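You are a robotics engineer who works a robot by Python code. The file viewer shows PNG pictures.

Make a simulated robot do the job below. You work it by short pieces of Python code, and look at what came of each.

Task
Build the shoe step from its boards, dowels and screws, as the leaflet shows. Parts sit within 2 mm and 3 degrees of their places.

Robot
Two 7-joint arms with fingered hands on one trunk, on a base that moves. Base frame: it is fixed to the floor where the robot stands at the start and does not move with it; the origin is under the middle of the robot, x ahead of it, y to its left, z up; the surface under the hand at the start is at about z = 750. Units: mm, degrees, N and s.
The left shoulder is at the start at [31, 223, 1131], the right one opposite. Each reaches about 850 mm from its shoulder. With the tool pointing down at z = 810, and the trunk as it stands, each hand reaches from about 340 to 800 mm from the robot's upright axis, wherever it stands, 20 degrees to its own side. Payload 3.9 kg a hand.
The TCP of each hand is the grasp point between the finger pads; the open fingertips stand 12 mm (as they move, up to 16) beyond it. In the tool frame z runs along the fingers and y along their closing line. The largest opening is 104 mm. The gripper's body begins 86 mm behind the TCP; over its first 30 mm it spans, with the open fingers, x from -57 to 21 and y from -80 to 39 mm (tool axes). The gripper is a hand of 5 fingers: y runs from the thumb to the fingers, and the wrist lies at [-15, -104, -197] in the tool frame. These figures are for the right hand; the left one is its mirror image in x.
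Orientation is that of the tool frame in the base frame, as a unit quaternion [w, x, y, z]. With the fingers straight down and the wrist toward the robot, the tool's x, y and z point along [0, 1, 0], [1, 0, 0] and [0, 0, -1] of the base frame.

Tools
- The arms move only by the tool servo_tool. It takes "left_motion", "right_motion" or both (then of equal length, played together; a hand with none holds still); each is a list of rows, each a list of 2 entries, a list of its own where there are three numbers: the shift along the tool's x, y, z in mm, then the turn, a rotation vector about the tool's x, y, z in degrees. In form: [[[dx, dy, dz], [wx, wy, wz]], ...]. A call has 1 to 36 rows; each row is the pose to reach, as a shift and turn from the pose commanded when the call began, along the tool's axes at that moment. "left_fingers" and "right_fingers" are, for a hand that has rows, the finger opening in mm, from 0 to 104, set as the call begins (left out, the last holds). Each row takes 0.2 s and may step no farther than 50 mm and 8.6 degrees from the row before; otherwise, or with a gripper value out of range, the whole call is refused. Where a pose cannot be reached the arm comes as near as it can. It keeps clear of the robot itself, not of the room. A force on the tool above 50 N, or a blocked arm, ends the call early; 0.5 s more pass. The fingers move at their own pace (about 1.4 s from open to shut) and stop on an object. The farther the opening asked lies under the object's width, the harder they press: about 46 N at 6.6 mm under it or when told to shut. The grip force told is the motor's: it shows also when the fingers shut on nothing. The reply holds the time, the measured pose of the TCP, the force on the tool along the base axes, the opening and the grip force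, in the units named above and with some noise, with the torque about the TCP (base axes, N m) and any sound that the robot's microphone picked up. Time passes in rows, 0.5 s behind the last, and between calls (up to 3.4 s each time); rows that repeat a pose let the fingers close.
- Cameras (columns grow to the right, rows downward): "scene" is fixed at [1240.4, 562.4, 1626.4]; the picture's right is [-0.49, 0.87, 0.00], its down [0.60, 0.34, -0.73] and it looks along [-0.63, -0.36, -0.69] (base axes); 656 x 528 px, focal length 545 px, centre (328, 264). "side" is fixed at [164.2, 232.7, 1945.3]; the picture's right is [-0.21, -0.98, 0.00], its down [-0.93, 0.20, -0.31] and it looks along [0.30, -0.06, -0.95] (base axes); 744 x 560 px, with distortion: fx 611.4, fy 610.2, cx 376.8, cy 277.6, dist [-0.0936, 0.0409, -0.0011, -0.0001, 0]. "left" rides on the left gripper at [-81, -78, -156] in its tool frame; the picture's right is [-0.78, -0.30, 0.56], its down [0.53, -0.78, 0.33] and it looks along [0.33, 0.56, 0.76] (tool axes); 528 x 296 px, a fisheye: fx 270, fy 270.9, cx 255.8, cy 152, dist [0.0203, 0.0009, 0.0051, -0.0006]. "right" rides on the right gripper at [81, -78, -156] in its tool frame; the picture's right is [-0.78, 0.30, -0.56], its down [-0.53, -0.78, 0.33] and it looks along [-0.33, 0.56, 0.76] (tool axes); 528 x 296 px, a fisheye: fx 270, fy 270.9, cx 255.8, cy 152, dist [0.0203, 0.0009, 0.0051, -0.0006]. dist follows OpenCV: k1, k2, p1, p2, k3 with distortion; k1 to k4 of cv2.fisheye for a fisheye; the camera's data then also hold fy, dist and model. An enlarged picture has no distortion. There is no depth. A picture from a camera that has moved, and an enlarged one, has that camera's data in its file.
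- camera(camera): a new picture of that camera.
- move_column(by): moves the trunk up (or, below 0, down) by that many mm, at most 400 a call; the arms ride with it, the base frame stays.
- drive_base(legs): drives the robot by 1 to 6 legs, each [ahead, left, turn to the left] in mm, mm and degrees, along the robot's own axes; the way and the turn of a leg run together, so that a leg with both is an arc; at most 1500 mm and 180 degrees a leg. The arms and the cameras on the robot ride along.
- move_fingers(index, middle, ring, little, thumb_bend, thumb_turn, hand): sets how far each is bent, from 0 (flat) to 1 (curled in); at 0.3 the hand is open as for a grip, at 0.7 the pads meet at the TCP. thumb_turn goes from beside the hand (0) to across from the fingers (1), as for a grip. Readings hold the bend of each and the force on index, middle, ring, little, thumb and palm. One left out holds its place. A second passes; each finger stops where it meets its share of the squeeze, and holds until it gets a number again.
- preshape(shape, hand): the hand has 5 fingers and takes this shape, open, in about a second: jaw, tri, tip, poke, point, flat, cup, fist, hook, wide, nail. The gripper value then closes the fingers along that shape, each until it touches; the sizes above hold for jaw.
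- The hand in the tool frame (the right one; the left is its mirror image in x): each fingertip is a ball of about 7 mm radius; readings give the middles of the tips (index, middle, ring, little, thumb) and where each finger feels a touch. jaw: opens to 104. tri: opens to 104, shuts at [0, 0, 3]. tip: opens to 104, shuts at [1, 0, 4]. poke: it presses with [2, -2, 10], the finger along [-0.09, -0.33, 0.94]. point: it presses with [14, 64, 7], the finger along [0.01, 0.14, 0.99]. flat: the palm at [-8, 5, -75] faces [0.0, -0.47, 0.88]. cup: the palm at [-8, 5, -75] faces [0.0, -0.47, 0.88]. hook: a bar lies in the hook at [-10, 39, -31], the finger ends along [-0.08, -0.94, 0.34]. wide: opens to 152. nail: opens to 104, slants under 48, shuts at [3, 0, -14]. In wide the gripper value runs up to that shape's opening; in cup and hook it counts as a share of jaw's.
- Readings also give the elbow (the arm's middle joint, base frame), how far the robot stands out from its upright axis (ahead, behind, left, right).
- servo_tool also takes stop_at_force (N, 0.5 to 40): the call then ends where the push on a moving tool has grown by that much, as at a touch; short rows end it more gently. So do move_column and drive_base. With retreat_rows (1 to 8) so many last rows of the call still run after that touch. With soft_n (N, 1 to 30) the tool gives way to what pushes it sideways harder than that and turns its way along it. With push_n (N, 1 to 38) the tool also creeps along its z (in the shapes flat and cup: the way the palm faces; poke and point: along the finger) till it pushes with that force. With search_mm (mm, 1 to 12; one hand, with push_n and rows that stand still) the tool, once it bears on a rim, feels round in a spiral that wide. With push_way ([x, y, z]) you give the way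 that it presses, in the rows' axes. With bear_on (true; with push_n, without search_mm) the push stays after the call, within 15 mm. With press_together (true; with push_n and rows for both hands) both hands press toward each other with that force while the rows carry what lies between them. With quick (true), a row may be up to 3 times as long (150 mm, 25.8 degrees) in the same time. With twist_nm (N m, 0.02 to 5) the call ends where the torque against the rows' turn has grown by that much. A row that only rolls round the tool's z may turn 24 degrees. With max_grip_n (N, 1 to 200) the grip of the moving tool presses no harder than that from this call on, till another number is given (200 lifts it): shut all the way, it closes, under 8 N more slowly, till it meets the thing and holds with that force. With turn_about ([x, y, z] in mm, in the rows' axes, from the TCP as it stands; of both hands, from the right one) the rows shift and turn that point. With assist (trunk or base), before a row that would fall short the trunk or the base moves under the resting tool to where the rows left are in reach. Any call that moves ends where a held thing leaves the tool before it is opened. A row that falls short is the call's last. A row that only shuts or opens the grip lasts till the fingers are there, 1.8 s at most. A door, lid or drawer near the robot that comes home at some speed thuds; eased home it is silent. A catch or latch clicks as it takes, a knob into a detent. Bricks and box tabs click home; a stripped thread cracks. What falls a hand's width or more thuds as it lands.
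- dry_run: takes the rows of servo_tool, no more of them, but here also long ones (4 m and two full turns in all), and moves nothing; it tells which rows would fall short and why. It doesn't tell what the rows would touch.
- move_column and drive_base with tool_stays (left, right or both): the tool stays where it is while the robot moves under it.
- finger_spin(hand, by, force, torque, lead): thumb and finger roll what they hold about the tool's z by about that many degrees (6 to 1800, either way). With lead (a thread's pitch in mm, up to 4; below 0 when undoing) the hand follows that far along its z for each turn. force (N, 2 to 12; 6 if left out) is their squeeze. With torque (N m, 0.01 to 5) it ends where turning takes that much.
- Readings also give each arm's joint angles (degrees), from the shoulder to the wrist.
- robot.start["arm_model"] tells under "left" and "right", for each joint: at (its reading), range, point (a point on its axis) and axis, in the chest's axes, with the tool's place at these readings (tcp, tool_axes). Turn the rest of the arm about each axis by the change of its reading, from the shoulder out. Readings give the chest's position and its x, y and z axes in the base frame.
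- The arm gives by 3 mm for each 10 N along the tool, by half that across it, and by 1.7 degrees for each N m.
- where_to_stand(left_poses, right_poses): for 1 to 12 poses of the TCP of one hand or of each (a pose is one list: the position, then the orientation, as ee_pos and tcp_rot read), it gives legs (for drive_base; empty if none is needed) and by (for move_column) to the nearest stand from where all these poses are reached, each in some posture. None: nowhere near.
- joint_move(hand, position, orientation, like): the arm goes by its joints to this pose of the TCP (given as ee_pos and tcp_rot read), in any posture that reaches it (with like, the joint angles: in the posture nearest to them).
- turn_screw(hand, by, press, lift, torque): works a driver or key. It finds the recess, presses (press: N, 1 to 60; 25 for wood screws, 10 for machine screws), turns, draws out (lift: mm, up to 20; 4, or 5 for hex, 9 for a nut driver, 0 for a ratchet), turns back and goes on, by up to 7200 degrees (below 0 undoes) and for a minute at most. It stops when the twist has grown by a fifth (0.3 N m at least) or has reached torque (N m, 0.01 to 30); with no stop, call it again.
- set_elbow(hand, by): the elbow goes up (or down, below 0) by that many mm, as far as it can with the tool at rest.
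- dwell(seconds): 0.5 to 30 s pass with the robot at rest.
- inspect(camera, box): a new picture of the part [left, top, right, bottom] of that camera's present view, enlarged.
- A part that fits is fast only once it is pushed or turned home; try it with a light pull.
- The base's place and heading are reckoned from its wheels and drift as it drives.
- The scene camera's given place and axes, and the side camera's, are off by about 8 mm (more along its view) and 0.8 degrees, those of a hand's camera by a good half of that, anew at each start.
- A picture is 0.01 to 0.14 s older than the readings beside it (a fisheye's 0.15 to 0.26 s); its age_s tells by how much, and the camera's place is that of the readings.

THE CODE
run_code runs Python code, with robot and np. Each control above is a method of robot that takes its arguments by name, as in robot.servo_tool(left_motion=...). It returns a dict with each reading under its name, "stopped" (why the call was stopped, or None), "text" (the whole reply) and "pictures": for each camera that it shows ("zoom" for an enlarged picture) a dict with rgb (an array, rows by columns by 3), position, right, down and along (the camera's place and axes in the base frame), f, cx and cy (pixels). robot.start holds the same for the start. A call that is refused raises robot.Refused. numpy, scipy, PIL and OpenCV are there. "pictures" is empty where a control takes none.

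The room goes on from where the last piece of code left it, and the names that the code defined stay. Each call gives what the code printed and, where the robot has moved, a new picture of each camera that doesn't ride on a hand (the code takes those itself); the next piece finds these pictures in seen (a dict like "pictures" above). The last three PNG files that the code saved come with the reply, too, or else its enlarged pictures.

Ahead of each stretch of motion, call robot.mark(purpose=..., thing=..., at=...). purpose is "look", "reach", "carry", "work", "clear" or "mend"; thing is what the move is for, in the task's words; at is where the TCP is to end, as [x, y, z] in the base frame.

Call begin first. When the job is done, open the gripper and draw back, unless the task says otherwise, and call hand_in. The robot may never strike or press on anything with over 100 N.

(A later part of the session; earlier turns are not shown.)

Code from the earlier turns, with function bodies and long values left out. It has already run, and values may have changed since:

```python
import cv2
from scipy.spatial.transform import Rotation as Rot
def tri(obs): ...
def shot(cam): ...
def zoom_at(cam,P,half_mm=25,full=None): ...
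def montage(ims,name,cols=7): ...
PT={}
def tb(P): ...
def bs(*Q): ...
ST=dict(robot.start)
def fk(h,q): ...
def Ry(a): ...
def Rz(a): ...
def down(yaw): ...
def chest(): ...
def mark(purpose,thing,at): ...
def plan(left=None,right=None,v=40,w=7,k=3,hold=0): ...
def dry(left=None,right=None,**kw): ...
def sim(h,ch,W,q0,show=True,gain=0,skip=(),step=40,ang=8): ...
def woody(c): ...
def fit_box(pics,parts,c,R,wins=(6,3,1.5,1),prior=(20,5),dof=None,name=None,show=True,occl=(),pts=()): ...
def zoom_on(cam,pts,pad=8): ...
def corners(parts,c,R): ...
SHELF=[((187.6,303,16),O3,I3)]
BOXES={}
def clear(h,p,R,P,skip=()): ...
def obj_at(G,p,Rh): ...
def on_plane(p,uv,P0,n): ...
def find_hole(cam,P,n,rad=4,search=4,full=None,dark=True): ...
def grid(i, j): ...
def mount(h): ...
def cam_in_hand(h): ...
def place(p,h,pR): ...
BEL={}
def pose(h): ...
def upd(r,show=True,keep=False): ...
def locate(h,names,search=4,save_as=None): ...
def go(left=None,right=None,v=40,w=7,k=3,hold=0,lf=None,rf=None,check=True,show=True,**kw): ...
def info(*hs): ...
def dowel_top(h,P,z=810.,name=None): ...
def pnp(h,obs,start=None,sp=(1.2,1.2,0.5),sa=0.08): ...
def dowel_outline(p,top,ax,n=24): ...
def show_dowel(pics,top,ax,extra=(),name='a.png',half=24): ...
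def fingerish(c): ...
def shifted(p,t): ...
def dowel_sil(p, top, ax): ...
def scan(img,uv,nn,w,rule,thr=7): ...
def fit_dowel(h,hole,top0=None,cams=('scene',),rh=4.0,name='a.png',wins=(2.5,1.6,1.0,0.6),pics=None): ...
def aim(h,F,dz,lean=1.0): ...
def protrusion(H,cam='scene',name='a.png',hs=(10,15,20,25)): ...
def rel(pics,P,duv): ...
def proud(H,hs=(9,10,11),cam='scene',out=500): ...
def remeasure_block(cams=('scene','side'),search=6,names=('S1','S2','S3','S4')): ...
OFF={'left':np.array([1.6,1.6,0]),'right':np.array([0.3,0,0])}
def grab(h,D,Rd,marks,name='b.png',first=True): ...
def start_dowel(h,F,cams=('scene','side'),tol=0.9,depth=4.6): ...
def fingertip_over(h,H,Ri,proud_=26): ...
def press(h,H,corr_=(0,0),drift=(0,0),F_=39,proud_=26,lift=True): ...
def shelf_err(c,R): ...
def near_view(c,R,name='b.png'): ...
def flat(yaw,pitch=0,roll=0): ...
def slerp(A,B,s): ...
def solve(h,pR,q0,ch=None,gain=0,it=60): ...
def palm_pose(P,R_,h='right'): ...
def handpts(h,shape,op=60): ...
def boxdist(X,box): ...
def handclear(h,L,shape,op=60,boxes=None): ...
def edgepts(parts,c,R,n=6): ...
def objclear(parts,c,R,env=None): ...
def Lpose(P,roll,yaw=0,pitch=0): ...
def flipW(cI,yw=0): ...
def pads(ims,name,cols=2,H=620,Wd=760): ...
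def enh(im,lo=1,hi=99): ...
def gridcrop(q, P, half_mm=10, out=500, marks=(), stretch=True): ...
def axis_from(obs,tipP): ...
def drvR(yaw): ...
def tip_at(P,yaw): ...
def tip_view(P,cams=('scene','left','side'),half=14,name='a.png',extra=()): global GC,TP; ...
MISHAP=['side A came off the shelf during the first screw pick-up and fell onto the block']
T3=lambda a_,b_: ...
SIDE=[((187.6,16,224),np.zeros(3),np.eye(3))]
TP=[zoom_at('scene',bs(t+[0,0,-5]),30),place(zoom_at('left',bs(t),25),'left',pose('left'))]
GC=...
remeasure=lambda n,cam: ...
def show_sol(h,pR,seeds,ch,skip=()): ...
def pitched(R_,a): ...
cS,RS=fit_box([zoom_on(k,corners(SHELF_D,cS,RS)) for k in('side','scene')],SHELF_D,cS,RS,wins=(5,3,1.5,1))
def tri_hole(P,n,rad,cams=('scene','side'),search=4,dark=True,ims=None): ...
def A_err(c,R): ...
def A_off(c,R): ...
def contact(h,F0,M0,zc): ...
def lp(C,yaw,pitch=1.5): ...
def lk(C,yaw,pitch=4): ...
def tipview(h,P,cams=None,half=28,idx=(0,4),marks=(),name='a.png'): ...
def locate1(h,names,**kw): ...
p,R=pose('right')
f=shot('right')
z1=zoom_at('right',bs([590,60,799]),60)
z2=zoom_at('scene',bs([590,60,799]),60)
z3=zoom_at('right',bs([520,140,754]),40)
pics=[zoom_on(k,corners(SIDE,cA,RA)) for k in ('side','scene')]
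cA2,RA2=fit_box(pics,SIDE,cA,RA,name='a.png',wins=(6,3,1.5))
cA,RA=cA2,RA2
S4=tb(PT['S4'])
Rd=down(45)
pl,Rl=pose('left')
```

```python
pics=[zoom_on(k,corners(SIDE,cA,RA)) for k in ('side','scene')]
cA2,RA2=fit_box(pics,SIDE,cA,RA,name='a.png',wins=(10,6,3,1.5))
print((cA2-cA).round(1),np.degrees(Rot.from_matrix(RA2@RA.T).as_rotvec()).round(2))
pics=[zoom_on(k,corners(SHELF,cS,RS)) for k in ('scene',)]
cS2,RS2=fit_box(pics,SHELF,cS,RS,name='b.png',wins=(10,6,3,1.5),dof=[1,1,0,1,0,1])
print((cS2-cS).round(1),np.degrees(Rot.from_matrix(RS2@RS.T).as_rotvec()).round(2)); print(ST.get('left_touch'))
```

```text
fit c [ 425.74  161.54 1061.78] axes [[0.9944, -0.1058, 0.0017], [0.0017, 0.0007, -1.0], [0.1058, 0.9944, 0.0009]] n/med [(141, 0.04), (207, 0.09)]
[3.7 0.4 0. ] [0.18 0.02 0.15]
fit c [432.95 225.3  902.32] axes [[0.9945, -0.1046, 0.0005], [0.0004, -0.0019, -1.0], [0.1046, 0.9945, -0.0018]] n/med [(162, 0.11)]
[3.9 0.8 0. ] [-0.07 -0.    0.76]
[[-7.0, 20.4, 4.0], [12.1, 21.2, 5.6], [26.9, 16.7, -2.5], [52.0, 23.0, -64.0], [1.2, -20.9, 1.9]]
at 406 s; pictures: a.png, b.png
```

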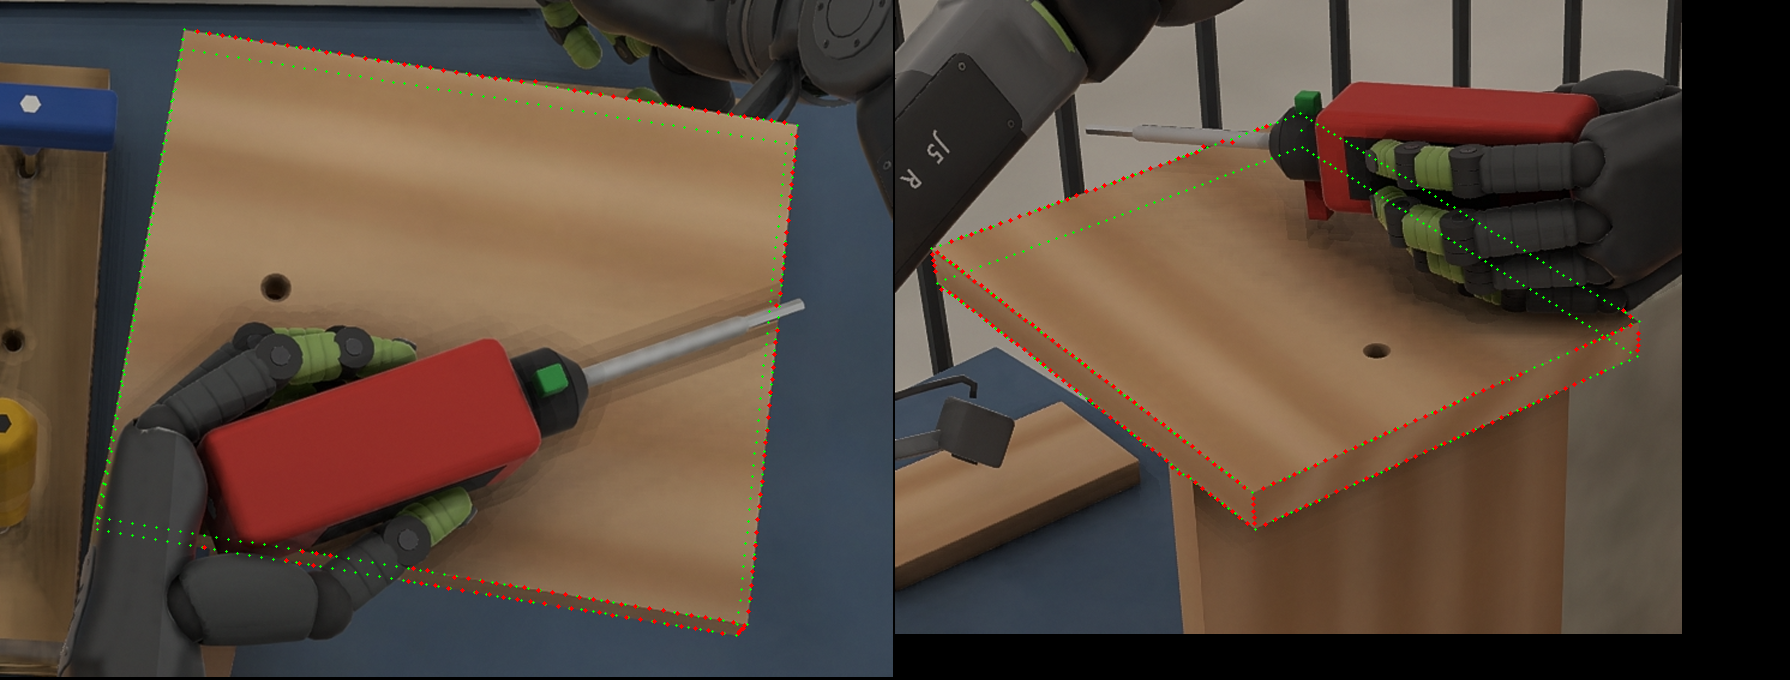

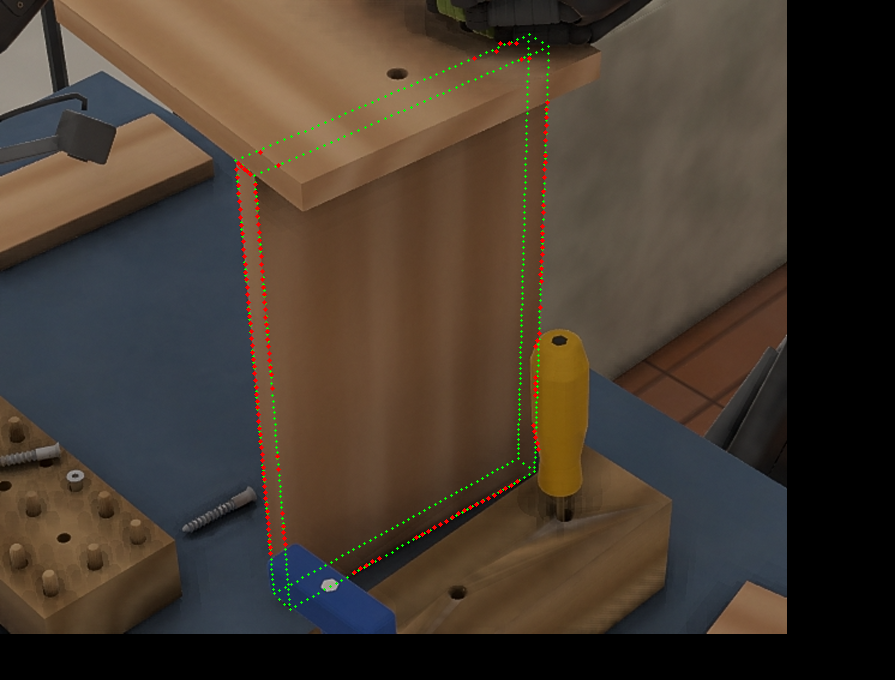

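```python
cA,RA,cS,RS=cA2,RA2,cS2,RS2; BOXES['A']=(BOXES['A'][0],cA,RA); BOXES['shelf']=(BOXES['shelf'][0],cS,RS)
Rd=down(50); tg=np.r_[S4[:2],795.5]-Rd@np.array([2.6,-0.7,0])
go(right=[(tg+[0,0,15],Rd),(tg,Rd)],v=8,k=2,hold=2)
print(np.array(ST['right_fingertips'])[[0,4]].tolist())
BEL.pop('right',None); obs=locate1('right',['S1','S4'])
tipview('right',S4+[0,0,0],('right','scene','side'),half=26,marks=[S4])
p,R=pose('right'); print(p,R.T@(S4-p)); info('left')
```

```text
Traceback (most recent call last):
  File "code182", line 3, in <module>
    go(right=[(tg+[0,0,15],Rd),(tg,Rd)],v=8,k=2,hold=2)
    ~~^^^^^^^^^^^^^^^^^^^^^^^^^^^^^^^^^^^^^^^^^^^^^^^^^
  File "code54", line 6, in go
    if 'every row is in reach' not in r['text']: raise RuntimeError(r['text'])
                                                 ^^^^^^^^^^^^^^^^^^^^^^^^^^^^^
RuntimeError: right hand would fall short: row 3, 4, 5, 6, 7 (row 3: the arm is stretched; short by 10.0 mm and 2.0 degrees; the last pose is in reach with the trunk moved by -150.0 mm; with assist the robot looks for a place from which the rows are in reach)
right fingertips at the last pose, as now bent (base frame): [[641.0, -106.0, 809.0], [630.0, -128.0, 841.0], [637.0, -143.0, 849.0], [642.0, -153.0, 855.0], [613.0, -127.0, 809.0]]
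at 406 s; pictures: scene, side
```

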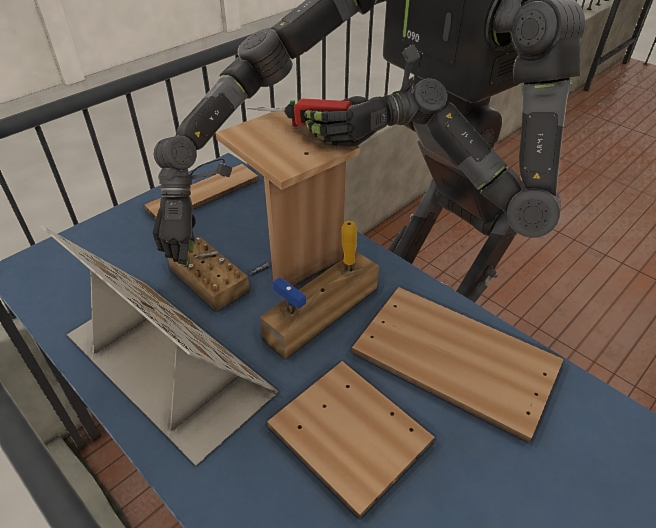

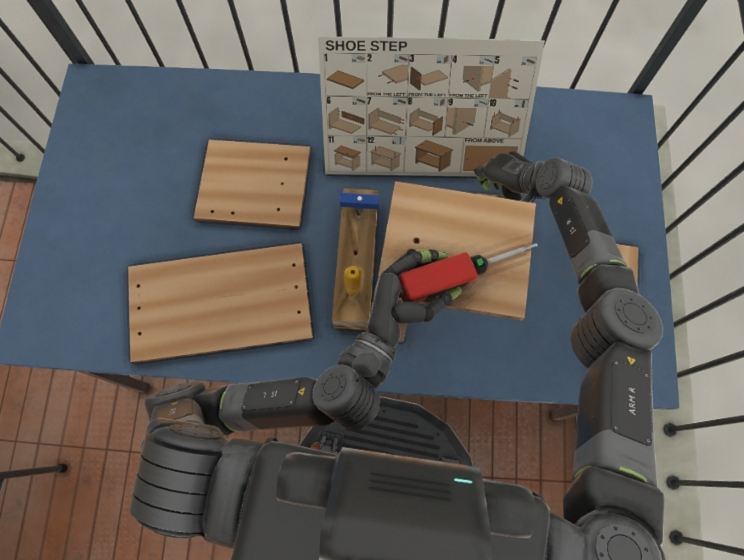

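```python
q0=np.array(ST['right_joint angles'])
for yaw in (36,40,44):
  for tilt in (0,-4,-7):
    Rd=Ry(tilt)@down(yaw); tg=np.r_[S4[:2],795]-Rd@np.array([2.6,-0.7,-5.5])
    q,e=solve('right',(tg,Rd),q0); t,R_,P,A_=fk('right',q); Pw=chest()[0]+P@chest()[1].T
    q2,e2=solve('right',(tg+[0,0,47],Rd),q0); t,R_,P,A_=fk('right',q2); Pw2=chest()[0]+P@chest()[1].T
    print(yaw,tilt,q.round(0),round(e,1),Pw[5].round(0),clear('right',tg,Rd,Pw,skip=('block',)),clear('right',tg+[0,0,47],Rd,Pw2,skip=('block',)))
```

```text
36 0 [ 61.   5. -78.  19. -79.  36. 132.] 0.0 [562. -12. 987.] (15, 'fore', 'A') (14, 'fore', 'A')
36 -4 [ 60.  11. -81.  30. -82.  30. 138.] 0.0 [549. -12. 981.] (27, 'fore', 'A') (14, 'fore', 'A')
36 -7 [ 59.  13. -82.  35. -84.  26. 141.] 0.0 [539. -12. 976.] (33, 'fore', 'A') (13, 'wrist', 'A')
40 0 [ 62.  -0. -73.   7. -74.  40. 117.] 1.7 [566. -17. 987.] (5, 'fore', 'A') (19, 'fore', 'A')
40 -4 [ 60.   8. -77.  25. -78.  34. 127.] 0.0 [554. -17. 981.] (27, 'fore', 'A') (19, 'fore', 'A')
40 -7 [ 59.  12. -78.  32. -80.  29. 130.] 0.0 [545. -17. 977.] (34, 'fore', 'A') (19, 'wrist', 'A')
44 0 [ 60.   6. -74.  20. -77.  40. 121.] 13.1 [561. -18. 985.] (21, 'fore', 'A') (22, 'fore', 'A')
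44 -4 [ 60.   5. -73.  17. -74.  38. 115.] 0.0 [560. -22. 982.] (22, 'fore', 'A') (23, 'fore', 'A')
44 -7 [ 59.  10. -75.  27. -77.  33. 120.] 0.0 [550. -22. 978.] (33, 'fore', 'A') (23, 'fore', 'A')
at 406 s; pictures: none, as the robot has not moved
```

```python
Rd=Ry(-6)@down(44); NP=np.array([2.6,-0.7,-6.5]); tg=np.r_[S4[:2],797+4.5]-Rd@NP
go(right=[(tg+[0,0,15],Rd),(tg,Rd)],v=8,w=3,k=2,hold=2)
print(np.array(ST['right_fingertips'])[[0,4]].tolist())
BEL.pop('right',None); obs=locate1('right',['S1','S4'])
tipview('right',S4+[0,0,0],('right','scene','side'),half=26,marks=[S4])
p,R=pose('right'); print(p,R.T@(S4-p)); info('left')
```

```text
t=407.0  {'left_mean force': [0.35, -0.75, 7.34], 'right_mean force': [0.09, -0.7, -0.11]}
right p [638.9  61.7 795.3] read-p [-0.5  1.9 -1.4] dR [0.2 0.2 0.2] F [-0.4  0.1  0.4] M [ 0.01 -0.01 -0.01] gap 20.4 grip 0.1 ff [0.1, 0.0, 0.0, 0.0, 0.0, 0.1] q [59, 9, -75, 26, -77, 35, 121] elb [ 281.  -53. 1110.]
[[3.6, 17.6, -14.1], [2.1, -19.0, -14.7]]
too few sightings
pnp right off the reading [ 0.54  0.    0.05  0.    0.   -0.  ] res [0.01]
[638.92  63.59 793.95] [  0.98  -1.69 -11.4 ]
left p [ 364.1  178.2 1111. ] read-p [1.2 2.4 1.6] dR [ 0.5 -0.  -0. ] F [-0.  -0.7  7.3] M [0.79 0.12 0.  ] gap 24.9 grip 46.0 ff [27.1, 15.1, 0.0, 7.7, 42.1, 2.8] q [11, 24, -62, 141, -44, -66, 137] elb [147. 574. 973.]
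at 407 s; pictures: scene, side, a.png
```

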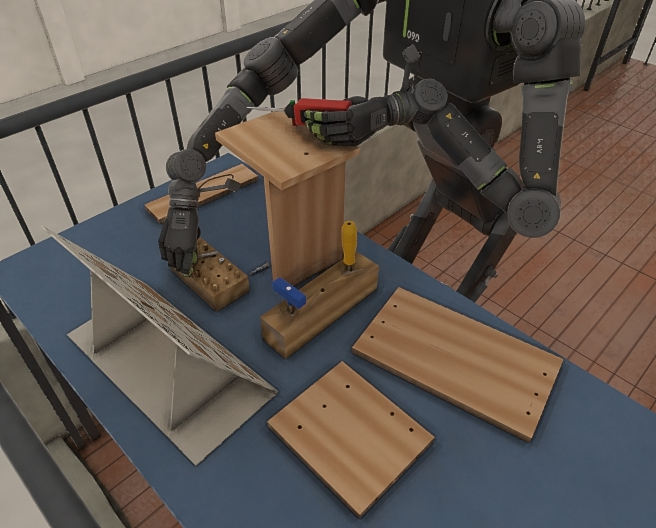

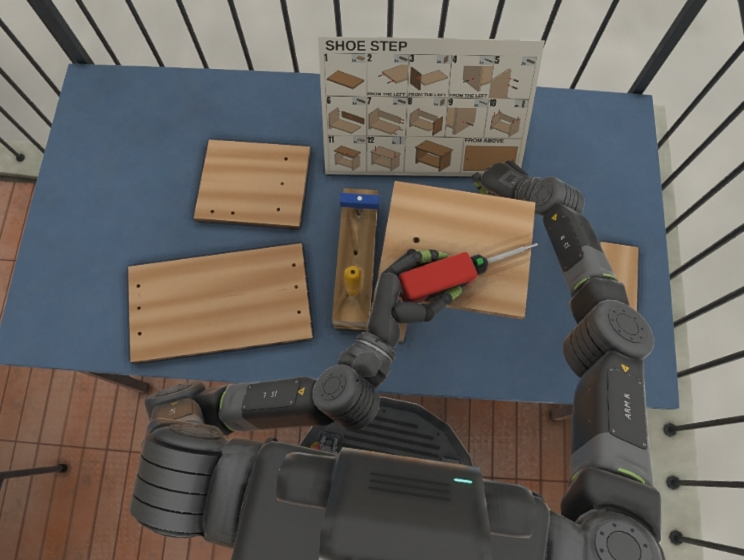

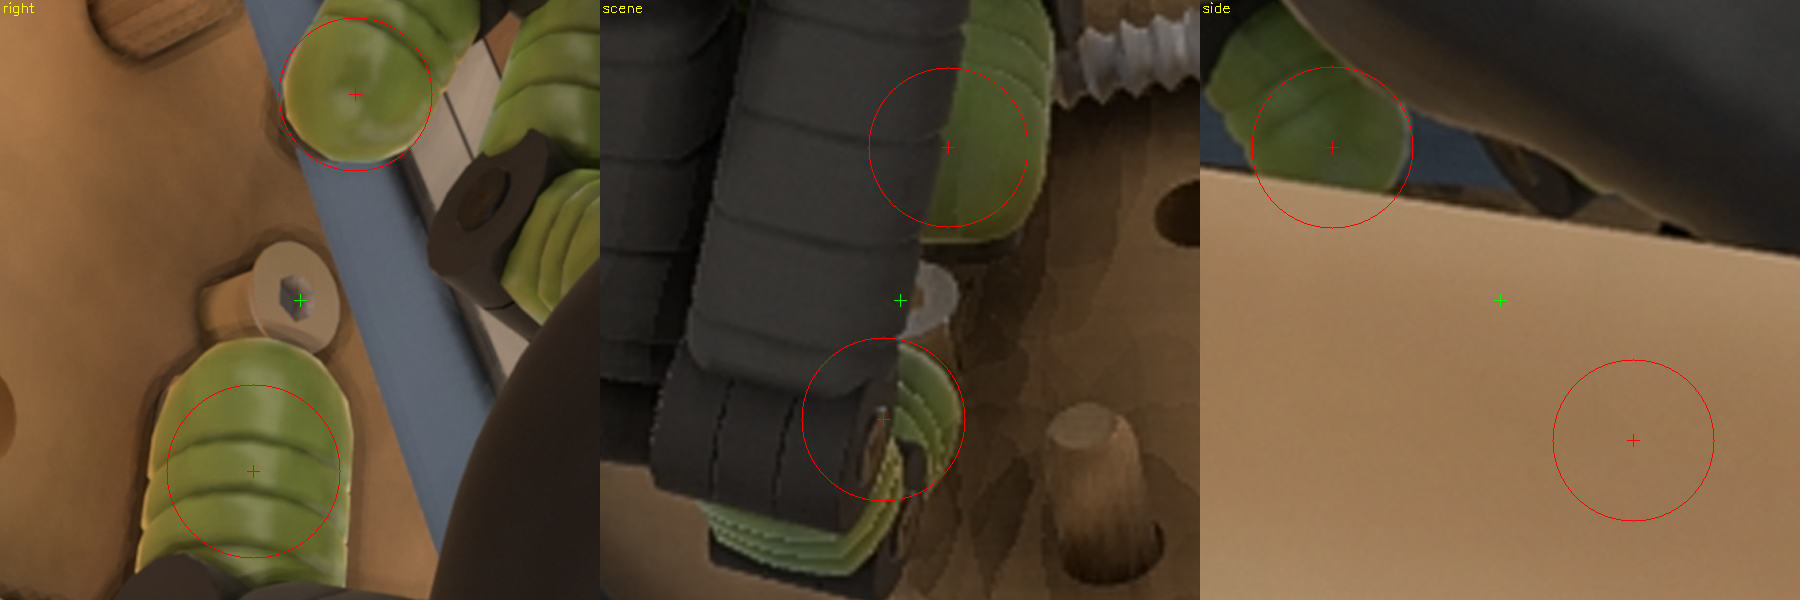

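```python
p,R=pose('right'); d=R@np.array([-1.0,-2.0,0]); d[2]=-3
go(right=[(p+d,R)],v=2,k=1,hold=5,push_n=3)
print(np.array(ST['right_fingertips'])[[0,4]].tolist())
BEL.pop('right',None); obs=locate1('right',['S1']); p,R=pose('right'); print(p,R.T@(S4-[0,0,7]-p))
tipview('right',S4+[0,0,0],('right','scene'),half=26,marks=[S4],name='b.png')
e=R.T@(S4-[0,0,7]-p)
if abs(e[0]-2.7)<2 and abs(e[1])<2.5 and ST['right_mean force'][2]>1.2:
    go(right=[(p+[0,0,0.01],R)],k=1,hold=3,max_grip_n=5,rf=0,push_n=3)
    print(np.array(ST['right_fingertips'])[[0,4]].tolist())
    BEL.pop('right',None); obs=locate1('right',['S1'])
    tipview('right',S4+[0,0,0],('right','scene'),half=22,marks=[S4])
info('left')
```

```text
t=408.6  {'left_mean force': [1.06, -0.37, 7.08], 'right_mean force': [1.11, -0.75, 2.94], 'right_touch': [None, None, None, None, [5.6, -29.3, -11.8]]}
right p [638.7  61.5 790. ] read-p [-0.5 -0.  -0. ] dR [-0. -0.  0.] F [2.  1.1 3.2] M [-0.07  0.09  0.03] gap 20.9 grip 0.0 ff [0.0, 0.0, 0.0, 0.0, 3.3, 0.0] q [59, 8, -74, 23, -76, 35, 117] elb [ 281.  -42. 1106.]
[[3.6, 17.6, -14.1], [2.1, -19.0, -14.7]]
too few sightings
pnp right off the reading [ 1.25 -0.63  0.08  0.    0.    0.  ] res [0.01]
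[639.38  60.91 790.08] [ 3.42 -0.38 -8.33]
t=412.2  {'left_mean force': [0.77, -0.58, 7.22], 'right_mean force': [-0.47, 0.02, 2.58], 'right_touch': [[4.2, 2.5, -10.4], None, None, None, [2.2, -8.4, -13.7]]}
right p [639.8  61.9 789.8] read-p [-1.2  0.6 -0.1] dR [-0. -0. -0.] F [-1.2  1.1  4.9] M [-0.03  0.    0.01] gap 4.4 grip 4.0 ff [6.6, 0.0, 0.0, 0.1, 6.1, 0.0] q [59, 7, -74, 22, -75, 35, 116] elb [ 283.  -41. 1106.]
[[3.8, 6.4, -13.8], [3.3, -10.7, -16.3]]
too few sightings
pnp right off the reading [ 0.27 -1.47 -0.03  0.   -0.    0.01] res [0.01]
left p [ 364.1  178.2 1111. ] read-p [0.9 2.5 1.8] dR [ 0.5 -0.2 -0.2] F [ 0.6 -1.1  6.9] M [ 0.82  0.11 -0.06] gap 24.9 grip 45.9 ff [26.0, 15.0, 1.7, 8.7, 41.0, 2.0] q [11, 24, -62, 141, -44, -66, 137] elb [147. 574. 973.]
at 412 s; pictures: scene, side, b.png, a.png
```

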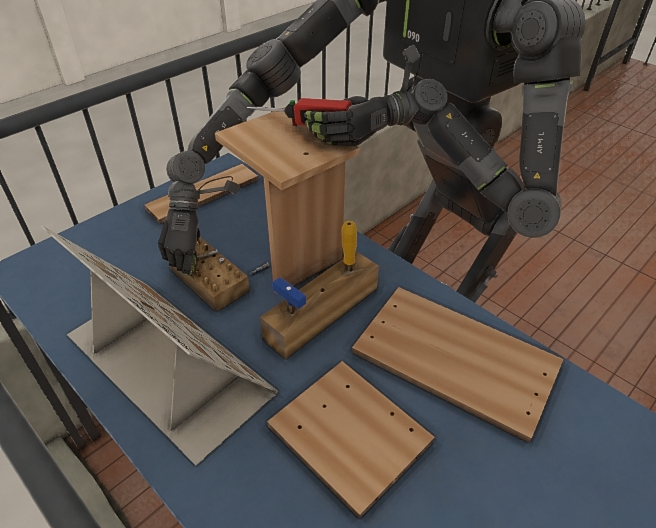

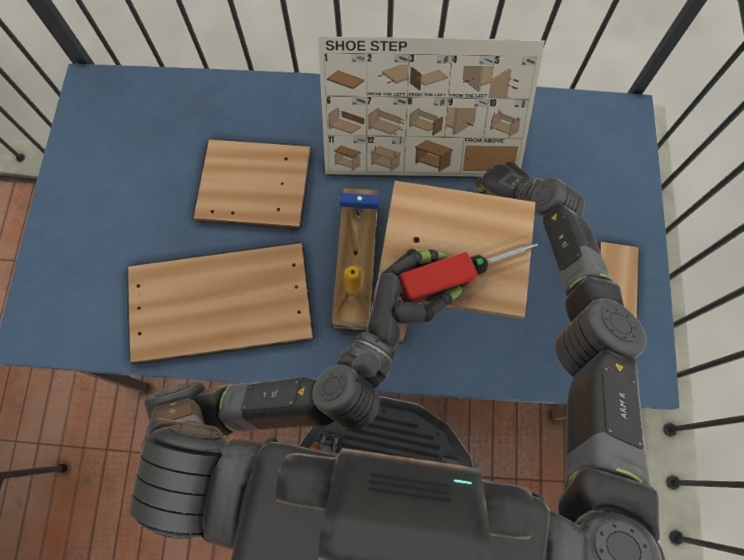

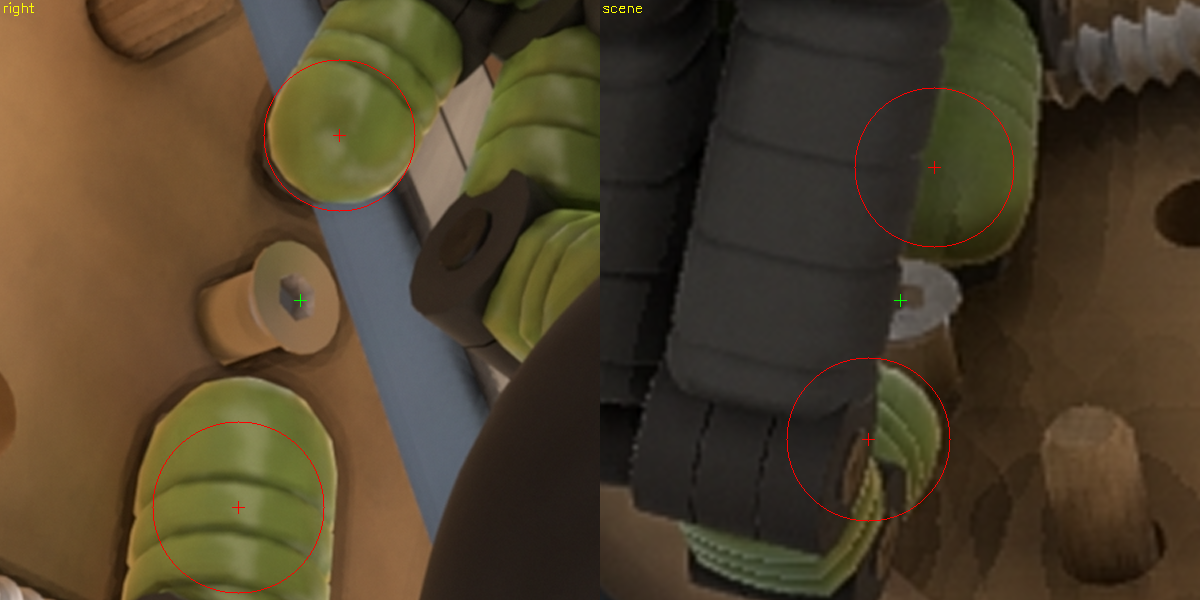

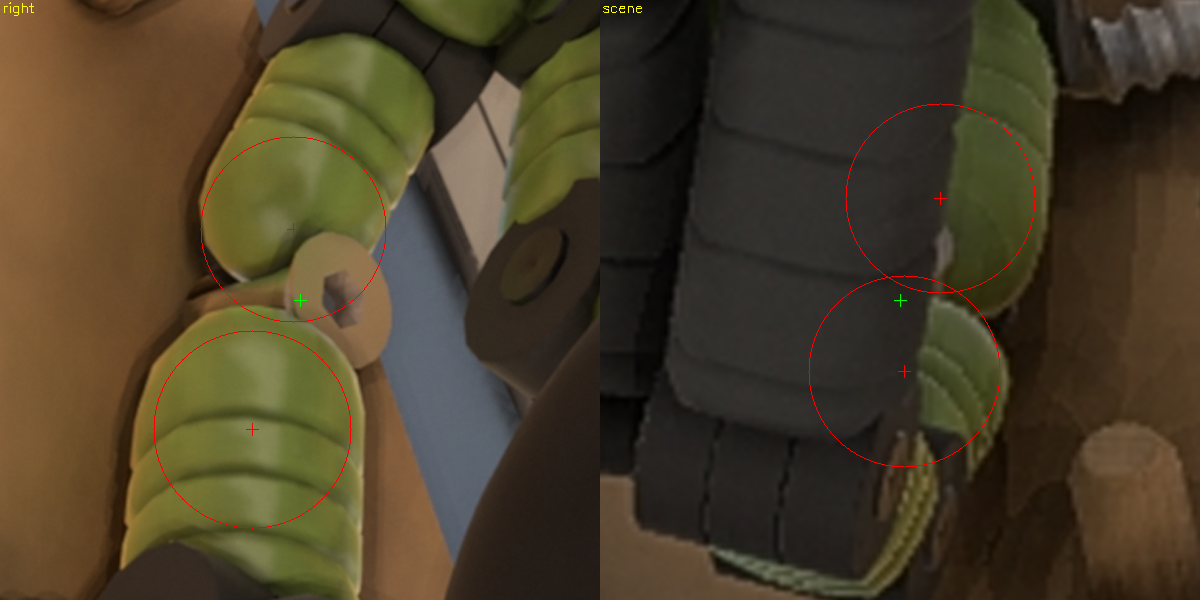

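```python
p,R=pose('right'); HOLE=cA+RA@np.array([0,-8,64.08]); print(HOLE)
mark('carry','screw',HOLE+[0,0,30])
go(right=[(p+[0,0,58],R)],v=8,k=2,hold=2)
print(np.array(ST['right_fingertips'])[[0,4]].tolist(), ST.get('right_touch'))
p,R=pose('right')
tipview('right',p+[0,0,-5],('right','scene','side'),half=36); info('left')
```

```text
[ 432.51  225.25 1069.83]
t=414.8  {'left_mean force': [0.15, -0.55, 7.31], 'right_mean force': [-0.29, -0.3, -0.45], 'right_touch': [[2.4, 2.2, -14.8], None, None, None, [1.3, -4.7, -16.3]]}
right p [638.9  61.  847.7] read-p [-0.7 -0.7 -3.2] dR [-0.2  0.1 -0. ] F [0.3 0.1 0.3] M [ 0.    0.   -0.01] gap 3.7 grip 2.9 ff [1.7, 0.0, 0.1, 0.0, 1.6, 0.0] q [64, 18, -82, 43, -83, 35, 138] elb [ 277.  -97. 1130.]
[[3.8, 6.4, -13.8], [1.8, -11.1, -15.5]] [[2.4, 2.2, -14.8], None, None, None, [1.3, -4.7, -16.3]]
left p [ 364.1  178.2 1111. ] read-p [1.1 2.4 1.3] dR [ 0.6 -0.1  0.1] F [-0.1 -0.7  7.6] M [ 0.83  0.17 -0.03] gap 24.3 grip 45.7 ff [26.1, 16.3, 0.1, 8.7, 42.7, 1.8] q [11, 24, -62, 141, -44, -66, 137] elb [147. 573. 973.]
at 415 s; pictures: scene, side, a.png
```

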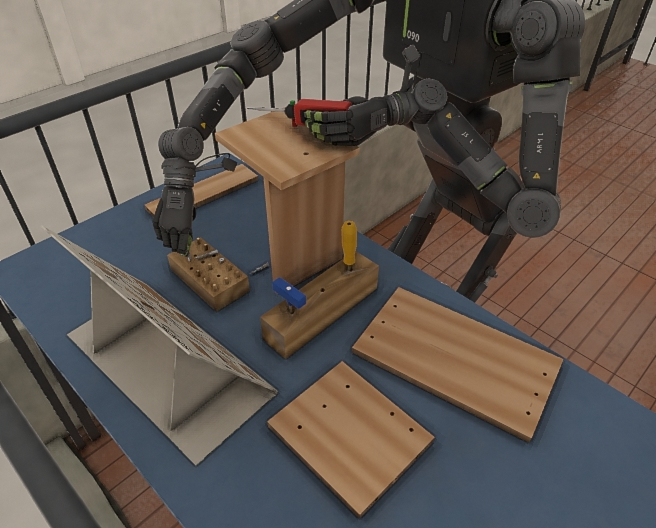

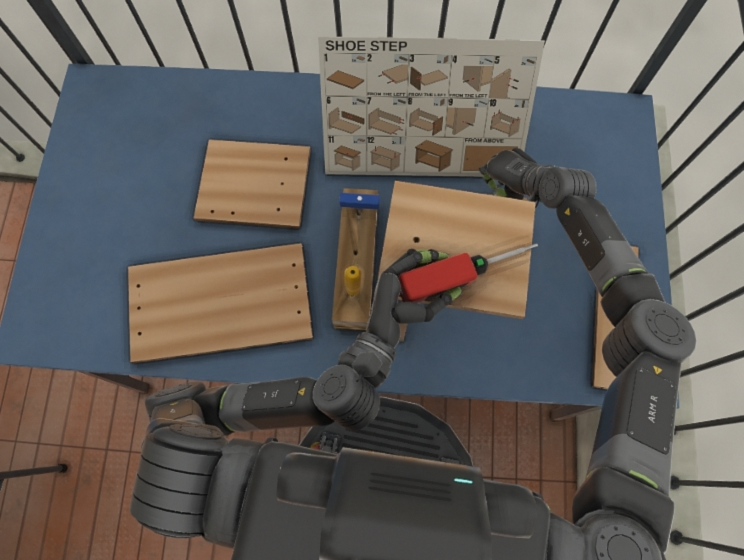

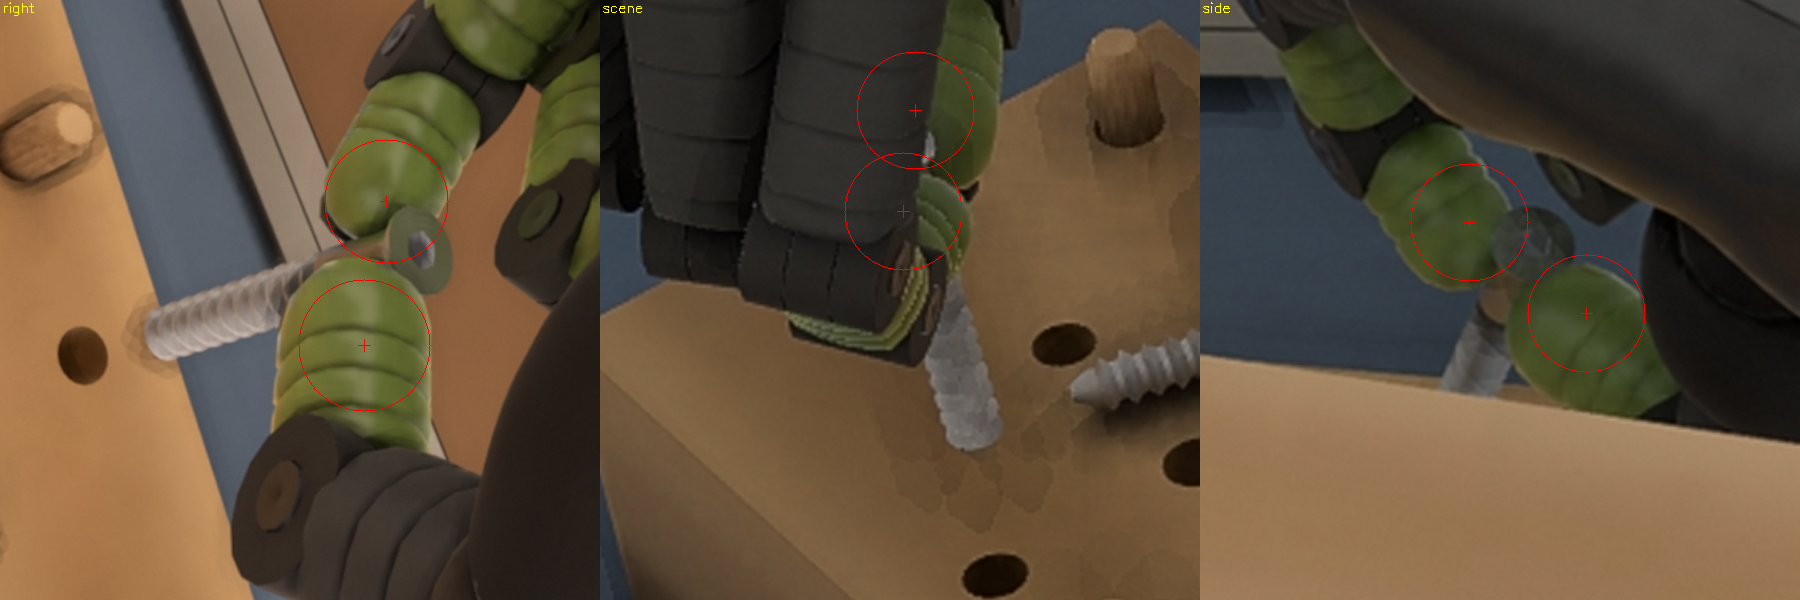

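```python
p,R=pose('right'); Rf=Rz(41)@R
W=[((640,25,862),R),((622,-50,890),Rz(4)@R),((585,-50,1150),Rz(12)@R),((495,135,1160),Rz(30)@R),(HOLE+[8,-5,66],Rf),(HOLE+[3,0,42],Rf)]
q,log=sim('right',chest(),[pose('right')]+W,np.array(ST['right_joint angles']))
print(len(plan(right=W,v=32,w=5,k=4,hold=2)['right'])); dry(right=W,v=32,w=5,k=4,hold=2)
```

```text
[640.  25. 862.] [ 65  21 -79  44 -80  38 133] err 0.0 elbow [ 271. -115. 1141.] clear (28, 'cam', 'A')
  [622. -50. 890.] [ 65  30 -75  46 -74  47 121] err 0.0 elbow [ 250. -158. 1152.] clear (34, 'cam', 'A')
  [ 585.  -50. 1150.] [ 89  41 -73  66 -73  70 137] err 0.0 elbow [ 232. -213. 1270.] clear (79, 'cam', 'A')
  [ 495.  135. 1160.] [ 89  35 -75  92 -75  66 151] err 0.0 elbow [ 255. -187. 1273.] clear (128, 'hand', 'A')
  [ 441.  220. 1136.] [ 88  28 -77  99 -77  62 154] err 0.0 elbow [ 280. -154. 1263.] clear (105, 'hand', 'A')
  [ 436.  225. 1112.] [ 86  28 -79 101 -79  60 155] err 0.0 elbow [ 279. -154. 1251.] clear (81, 'hand', 'A')
28
dry 28 rows: ['every row is in reach']
at 415 s; pictures: scene, side
```

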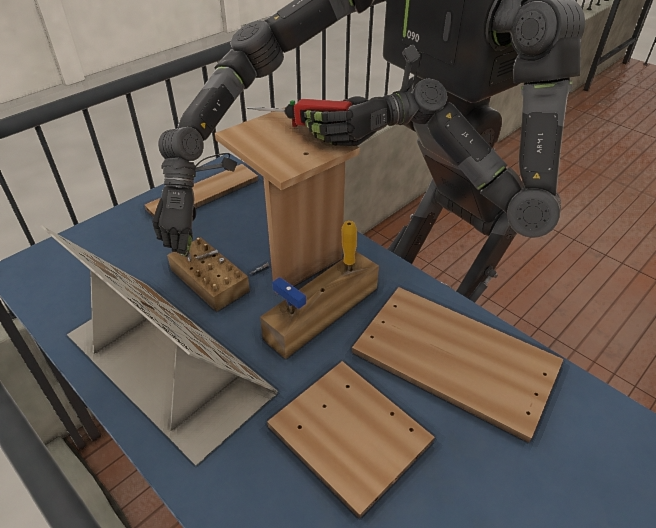

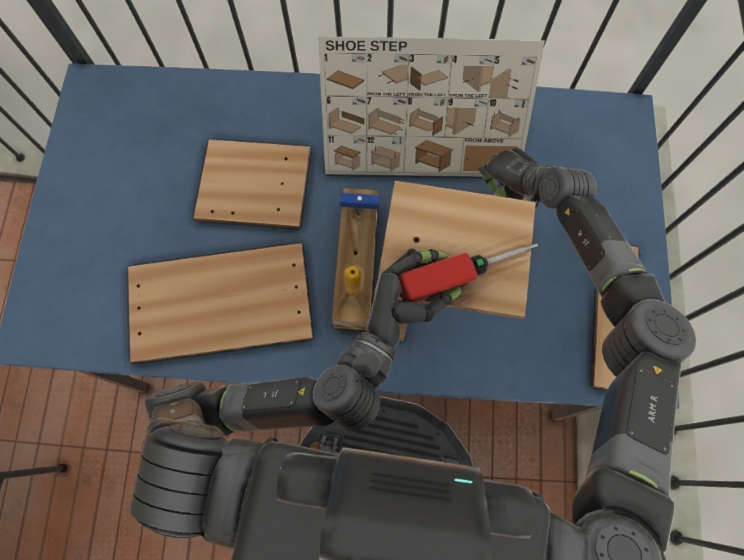

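```python
W=[((640,25,858),R),((625,-60,880),Rz(4)@R),((585,-55,1150),Rz(12)@R),((495,135,1165),Rz(30)@R),(HOLE+[12,-5,72],Rf),(HOLE+[5,0,46],Rf)]
L=plan(right=W,v=30,w=5,k=3,hold=2)['right']
q,log=sim('right',chest(),[pose('right')]+L,np.array(ST['right_joint angles']),show=False); m=min(l[5] for l in log); print(len(L),m)
assert m[0]>15
go(right=W,v=30,w=5,k=3,hold=2)
print(np.array(ST['right_fingertips'])[[0,4]].tolist(), ST.get('right_touch'))
BEL.pop('right',None); p,R=pose('right')
tipview('right',p+[0,0,-15],('right','scene','side'),half=45,marks=[HOLE]); info('left')
```

```text
29 (33, 'cam', 'A')
t=421.1  {'left_mean force': [-0.1, -0.2, 6.37], 'right_mean force': [-0.1, -0.15, -0.03], 'right_touch': [[2.0, 1.1, -12.2], None, None, None, [1.5, -4.5, -12.0]]}
right p [ 437.5  225.3 1115.8] read-p [-0.9  0.9 -3. ] dR [-0.1  0.3 -0.2] F [-0.8 -0.4  0.5] M [ 0.02 -0.03 -0.01] gap 2.4 grip 2.9 ff [2.0, 0.0, 0.0, 0.0, 2.1, 0.0] q [85, 28, -78, 100, -80, 60, 156] elb [ 283. -153. 1250.]
[[4.3, 7.4, -12.4], [2.4, -11.3, -15.2]] [[2.0, 1.1, -12.2], None, None, None, [1.5, -4.5, -12.0]]
left p [ 364.1  178.2 1111. ] read-p [0.9 2.3 1.3] dR [ 0.5 -0.  -0. ] F [ 0.  -0.9  7. ] M [ 0.82  0.15 -0.01] gap 24.1 grip 45.9 ff [26.7, 15.4, 0.1, 8.7, 42.3, 1.3] q [11, 24, -62, 141, -44, -66, 137] elb [148. 574. 972.]
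at 421 s; pictures: scene, side, a.png
```

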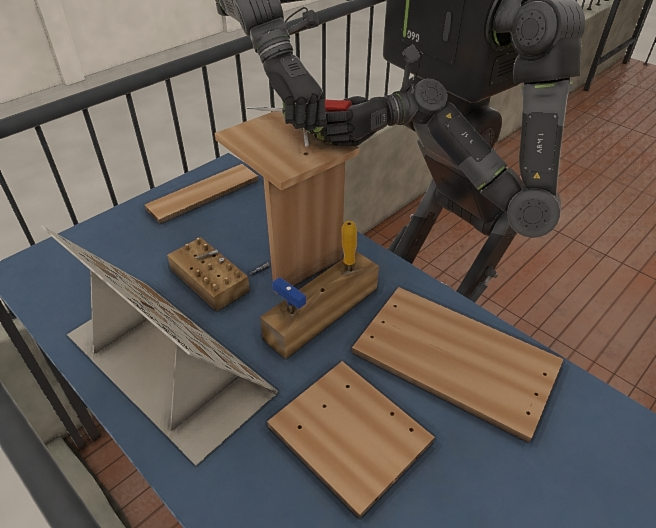

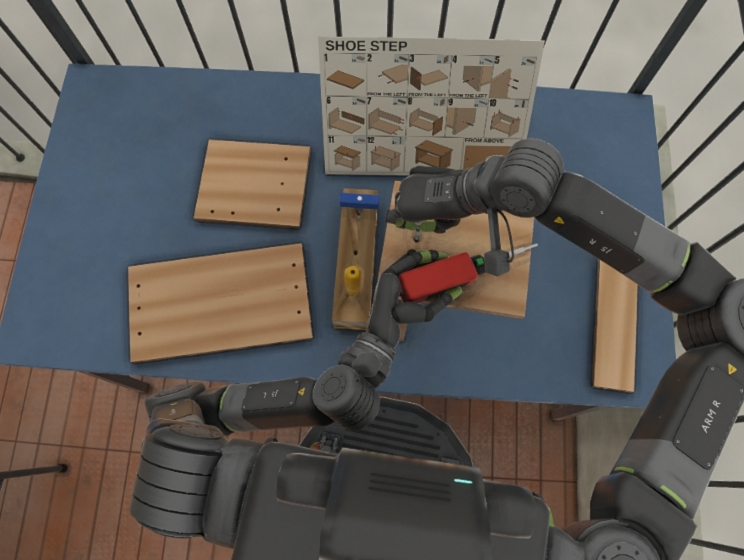

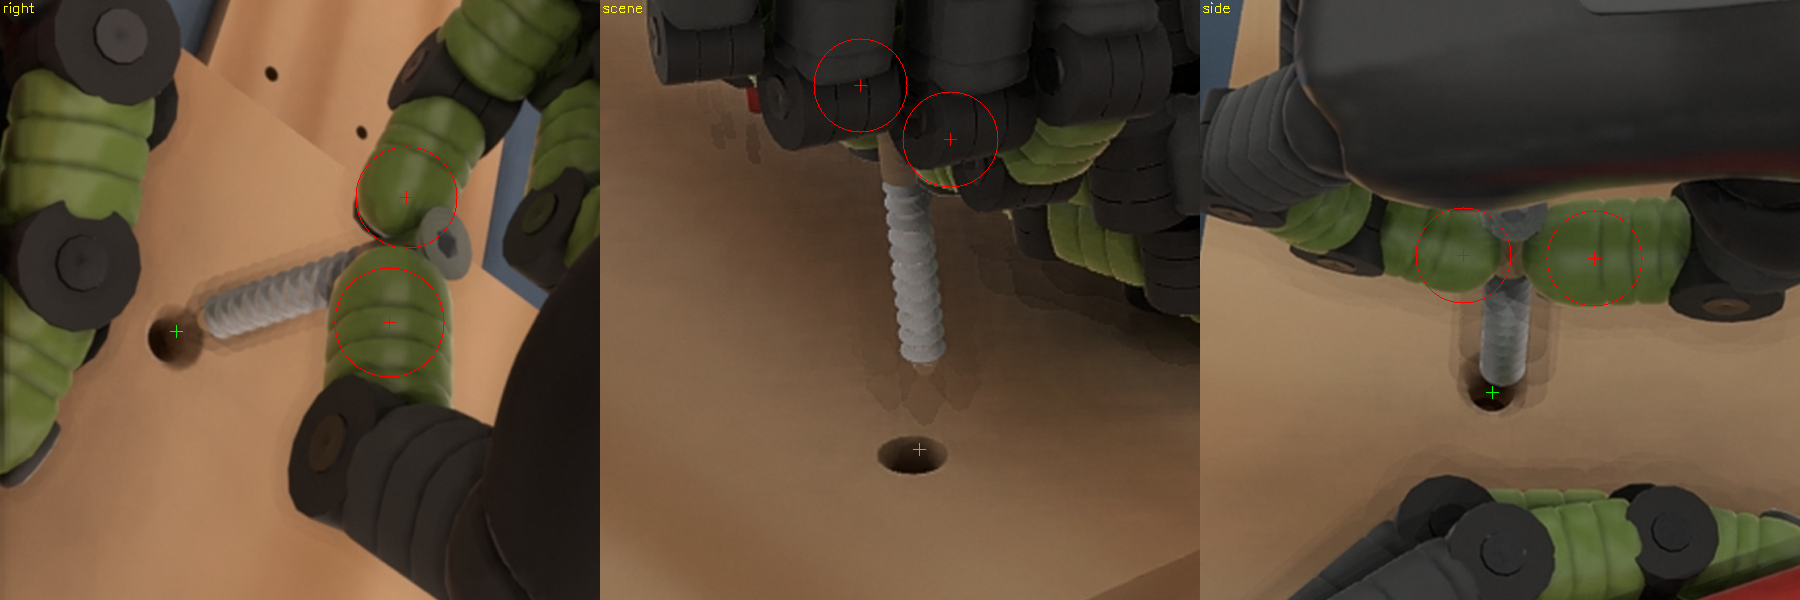

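```python
def views(h,P,cams,half=45):
    global TP,GC
    TP=[];GC=[]
    for k in cams:
        q=zoom_at(k,bs(P),half+4); q=place(q,k,pose(k)) if k in('left','right') else q
        TP.append(q); GC.append(gridcrop(q,P,half,600,stretch=False))
def pick(uvs):
    X,res=tri([(TP[i],GC[i][1](u)) for i,u in enumerate(uvs) if u is not None]); print(tb(X).round(2),res); return tb(X)
views('right',p+[0,0,-15],('right','scene','side'))
tp=pick([(199,324),(321,368),(302,374)]); ho=pick([(174,340),(312,455),(291,391)]); print(ho-tp)
tp2=pick([None,(321,368),(302,374)]); ho2=pick([None,(312,455),(291,391)]); print(ho2-tp2)
hd=pick([(446,243),None,(315,215)]); print((hd-tp), np.linalg.norm(hd-tp))
```

```text
[ 430.37  223.64 1081.9 ] [0.95, 0.41, 0.98]
[ 433.35  224.76 1068.6 ] [0.46, 0.31, 0.66]
[  2.98   1.12 -13.3 ]
[ 430.69  224.38 1082.76] [0.17, 0.17]
[ 433.37  225.1  1068.91] [0.42, 0.42]
[  2.69   0.71 -13.85]
[ 436.14  226.15 1130.98] [0.27, 0.27]
[ 5.77  2.51 49.08] 49.483161212962116
at 421 s; pictures: 1447_zoom.png, 1449_zoom.png, 1451_zoom.png
```

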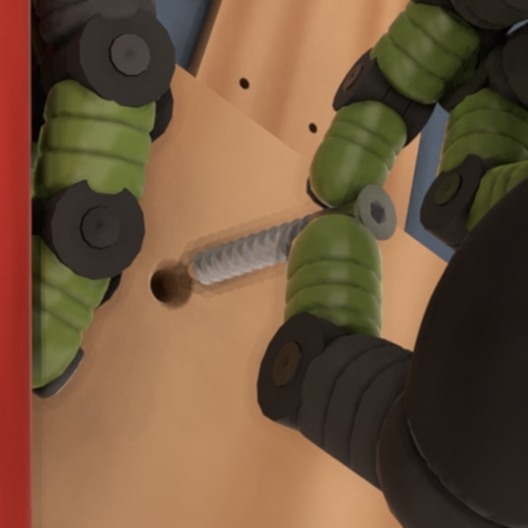

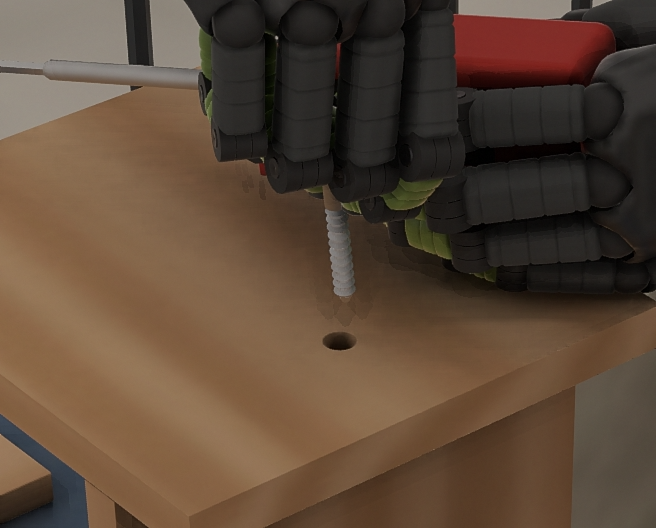

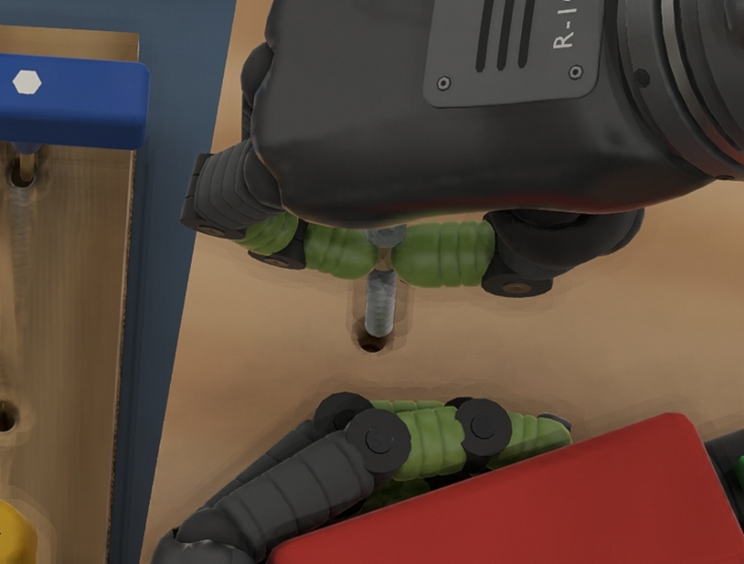

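```python
p,R=pose('right')
go(right=[(p+[2.8,0.9,-6],R),(p+[2.8,0.9,-12],R)],v=4,k=2,hold=2)
views('right',ho+[0,0,8],('right','scene','side'),20); montage([g[0] for g in GC],'a.png',3)
```

```text
t=422.6  {'left_mean force': [0.7, -0.29, 6.34], 'right_mean force': [-0.13, -0.19, -0.03], 'right_touch': [[1.6, 0.8, -11.9], None, None, None, [0.6, -4.8, -11.9]]}
right p [ 439.4  227.  1100.8] read-p [ 1.3  0.4 -2. ] dR [-0. -0. -0.] F [ 0.1 -0.2 -0.4] M [ 0.02 -0.01 -0.03] gap 2.3 grip 3.4 ff [2.0, 0.1, 0.1, 0.2, 2.0, 0.0] q [84, 27, -79, 100, -81, 60, 155] elb [ 281. -150. 1245.]
at 423 s; pictures: scene, side, a.png
```

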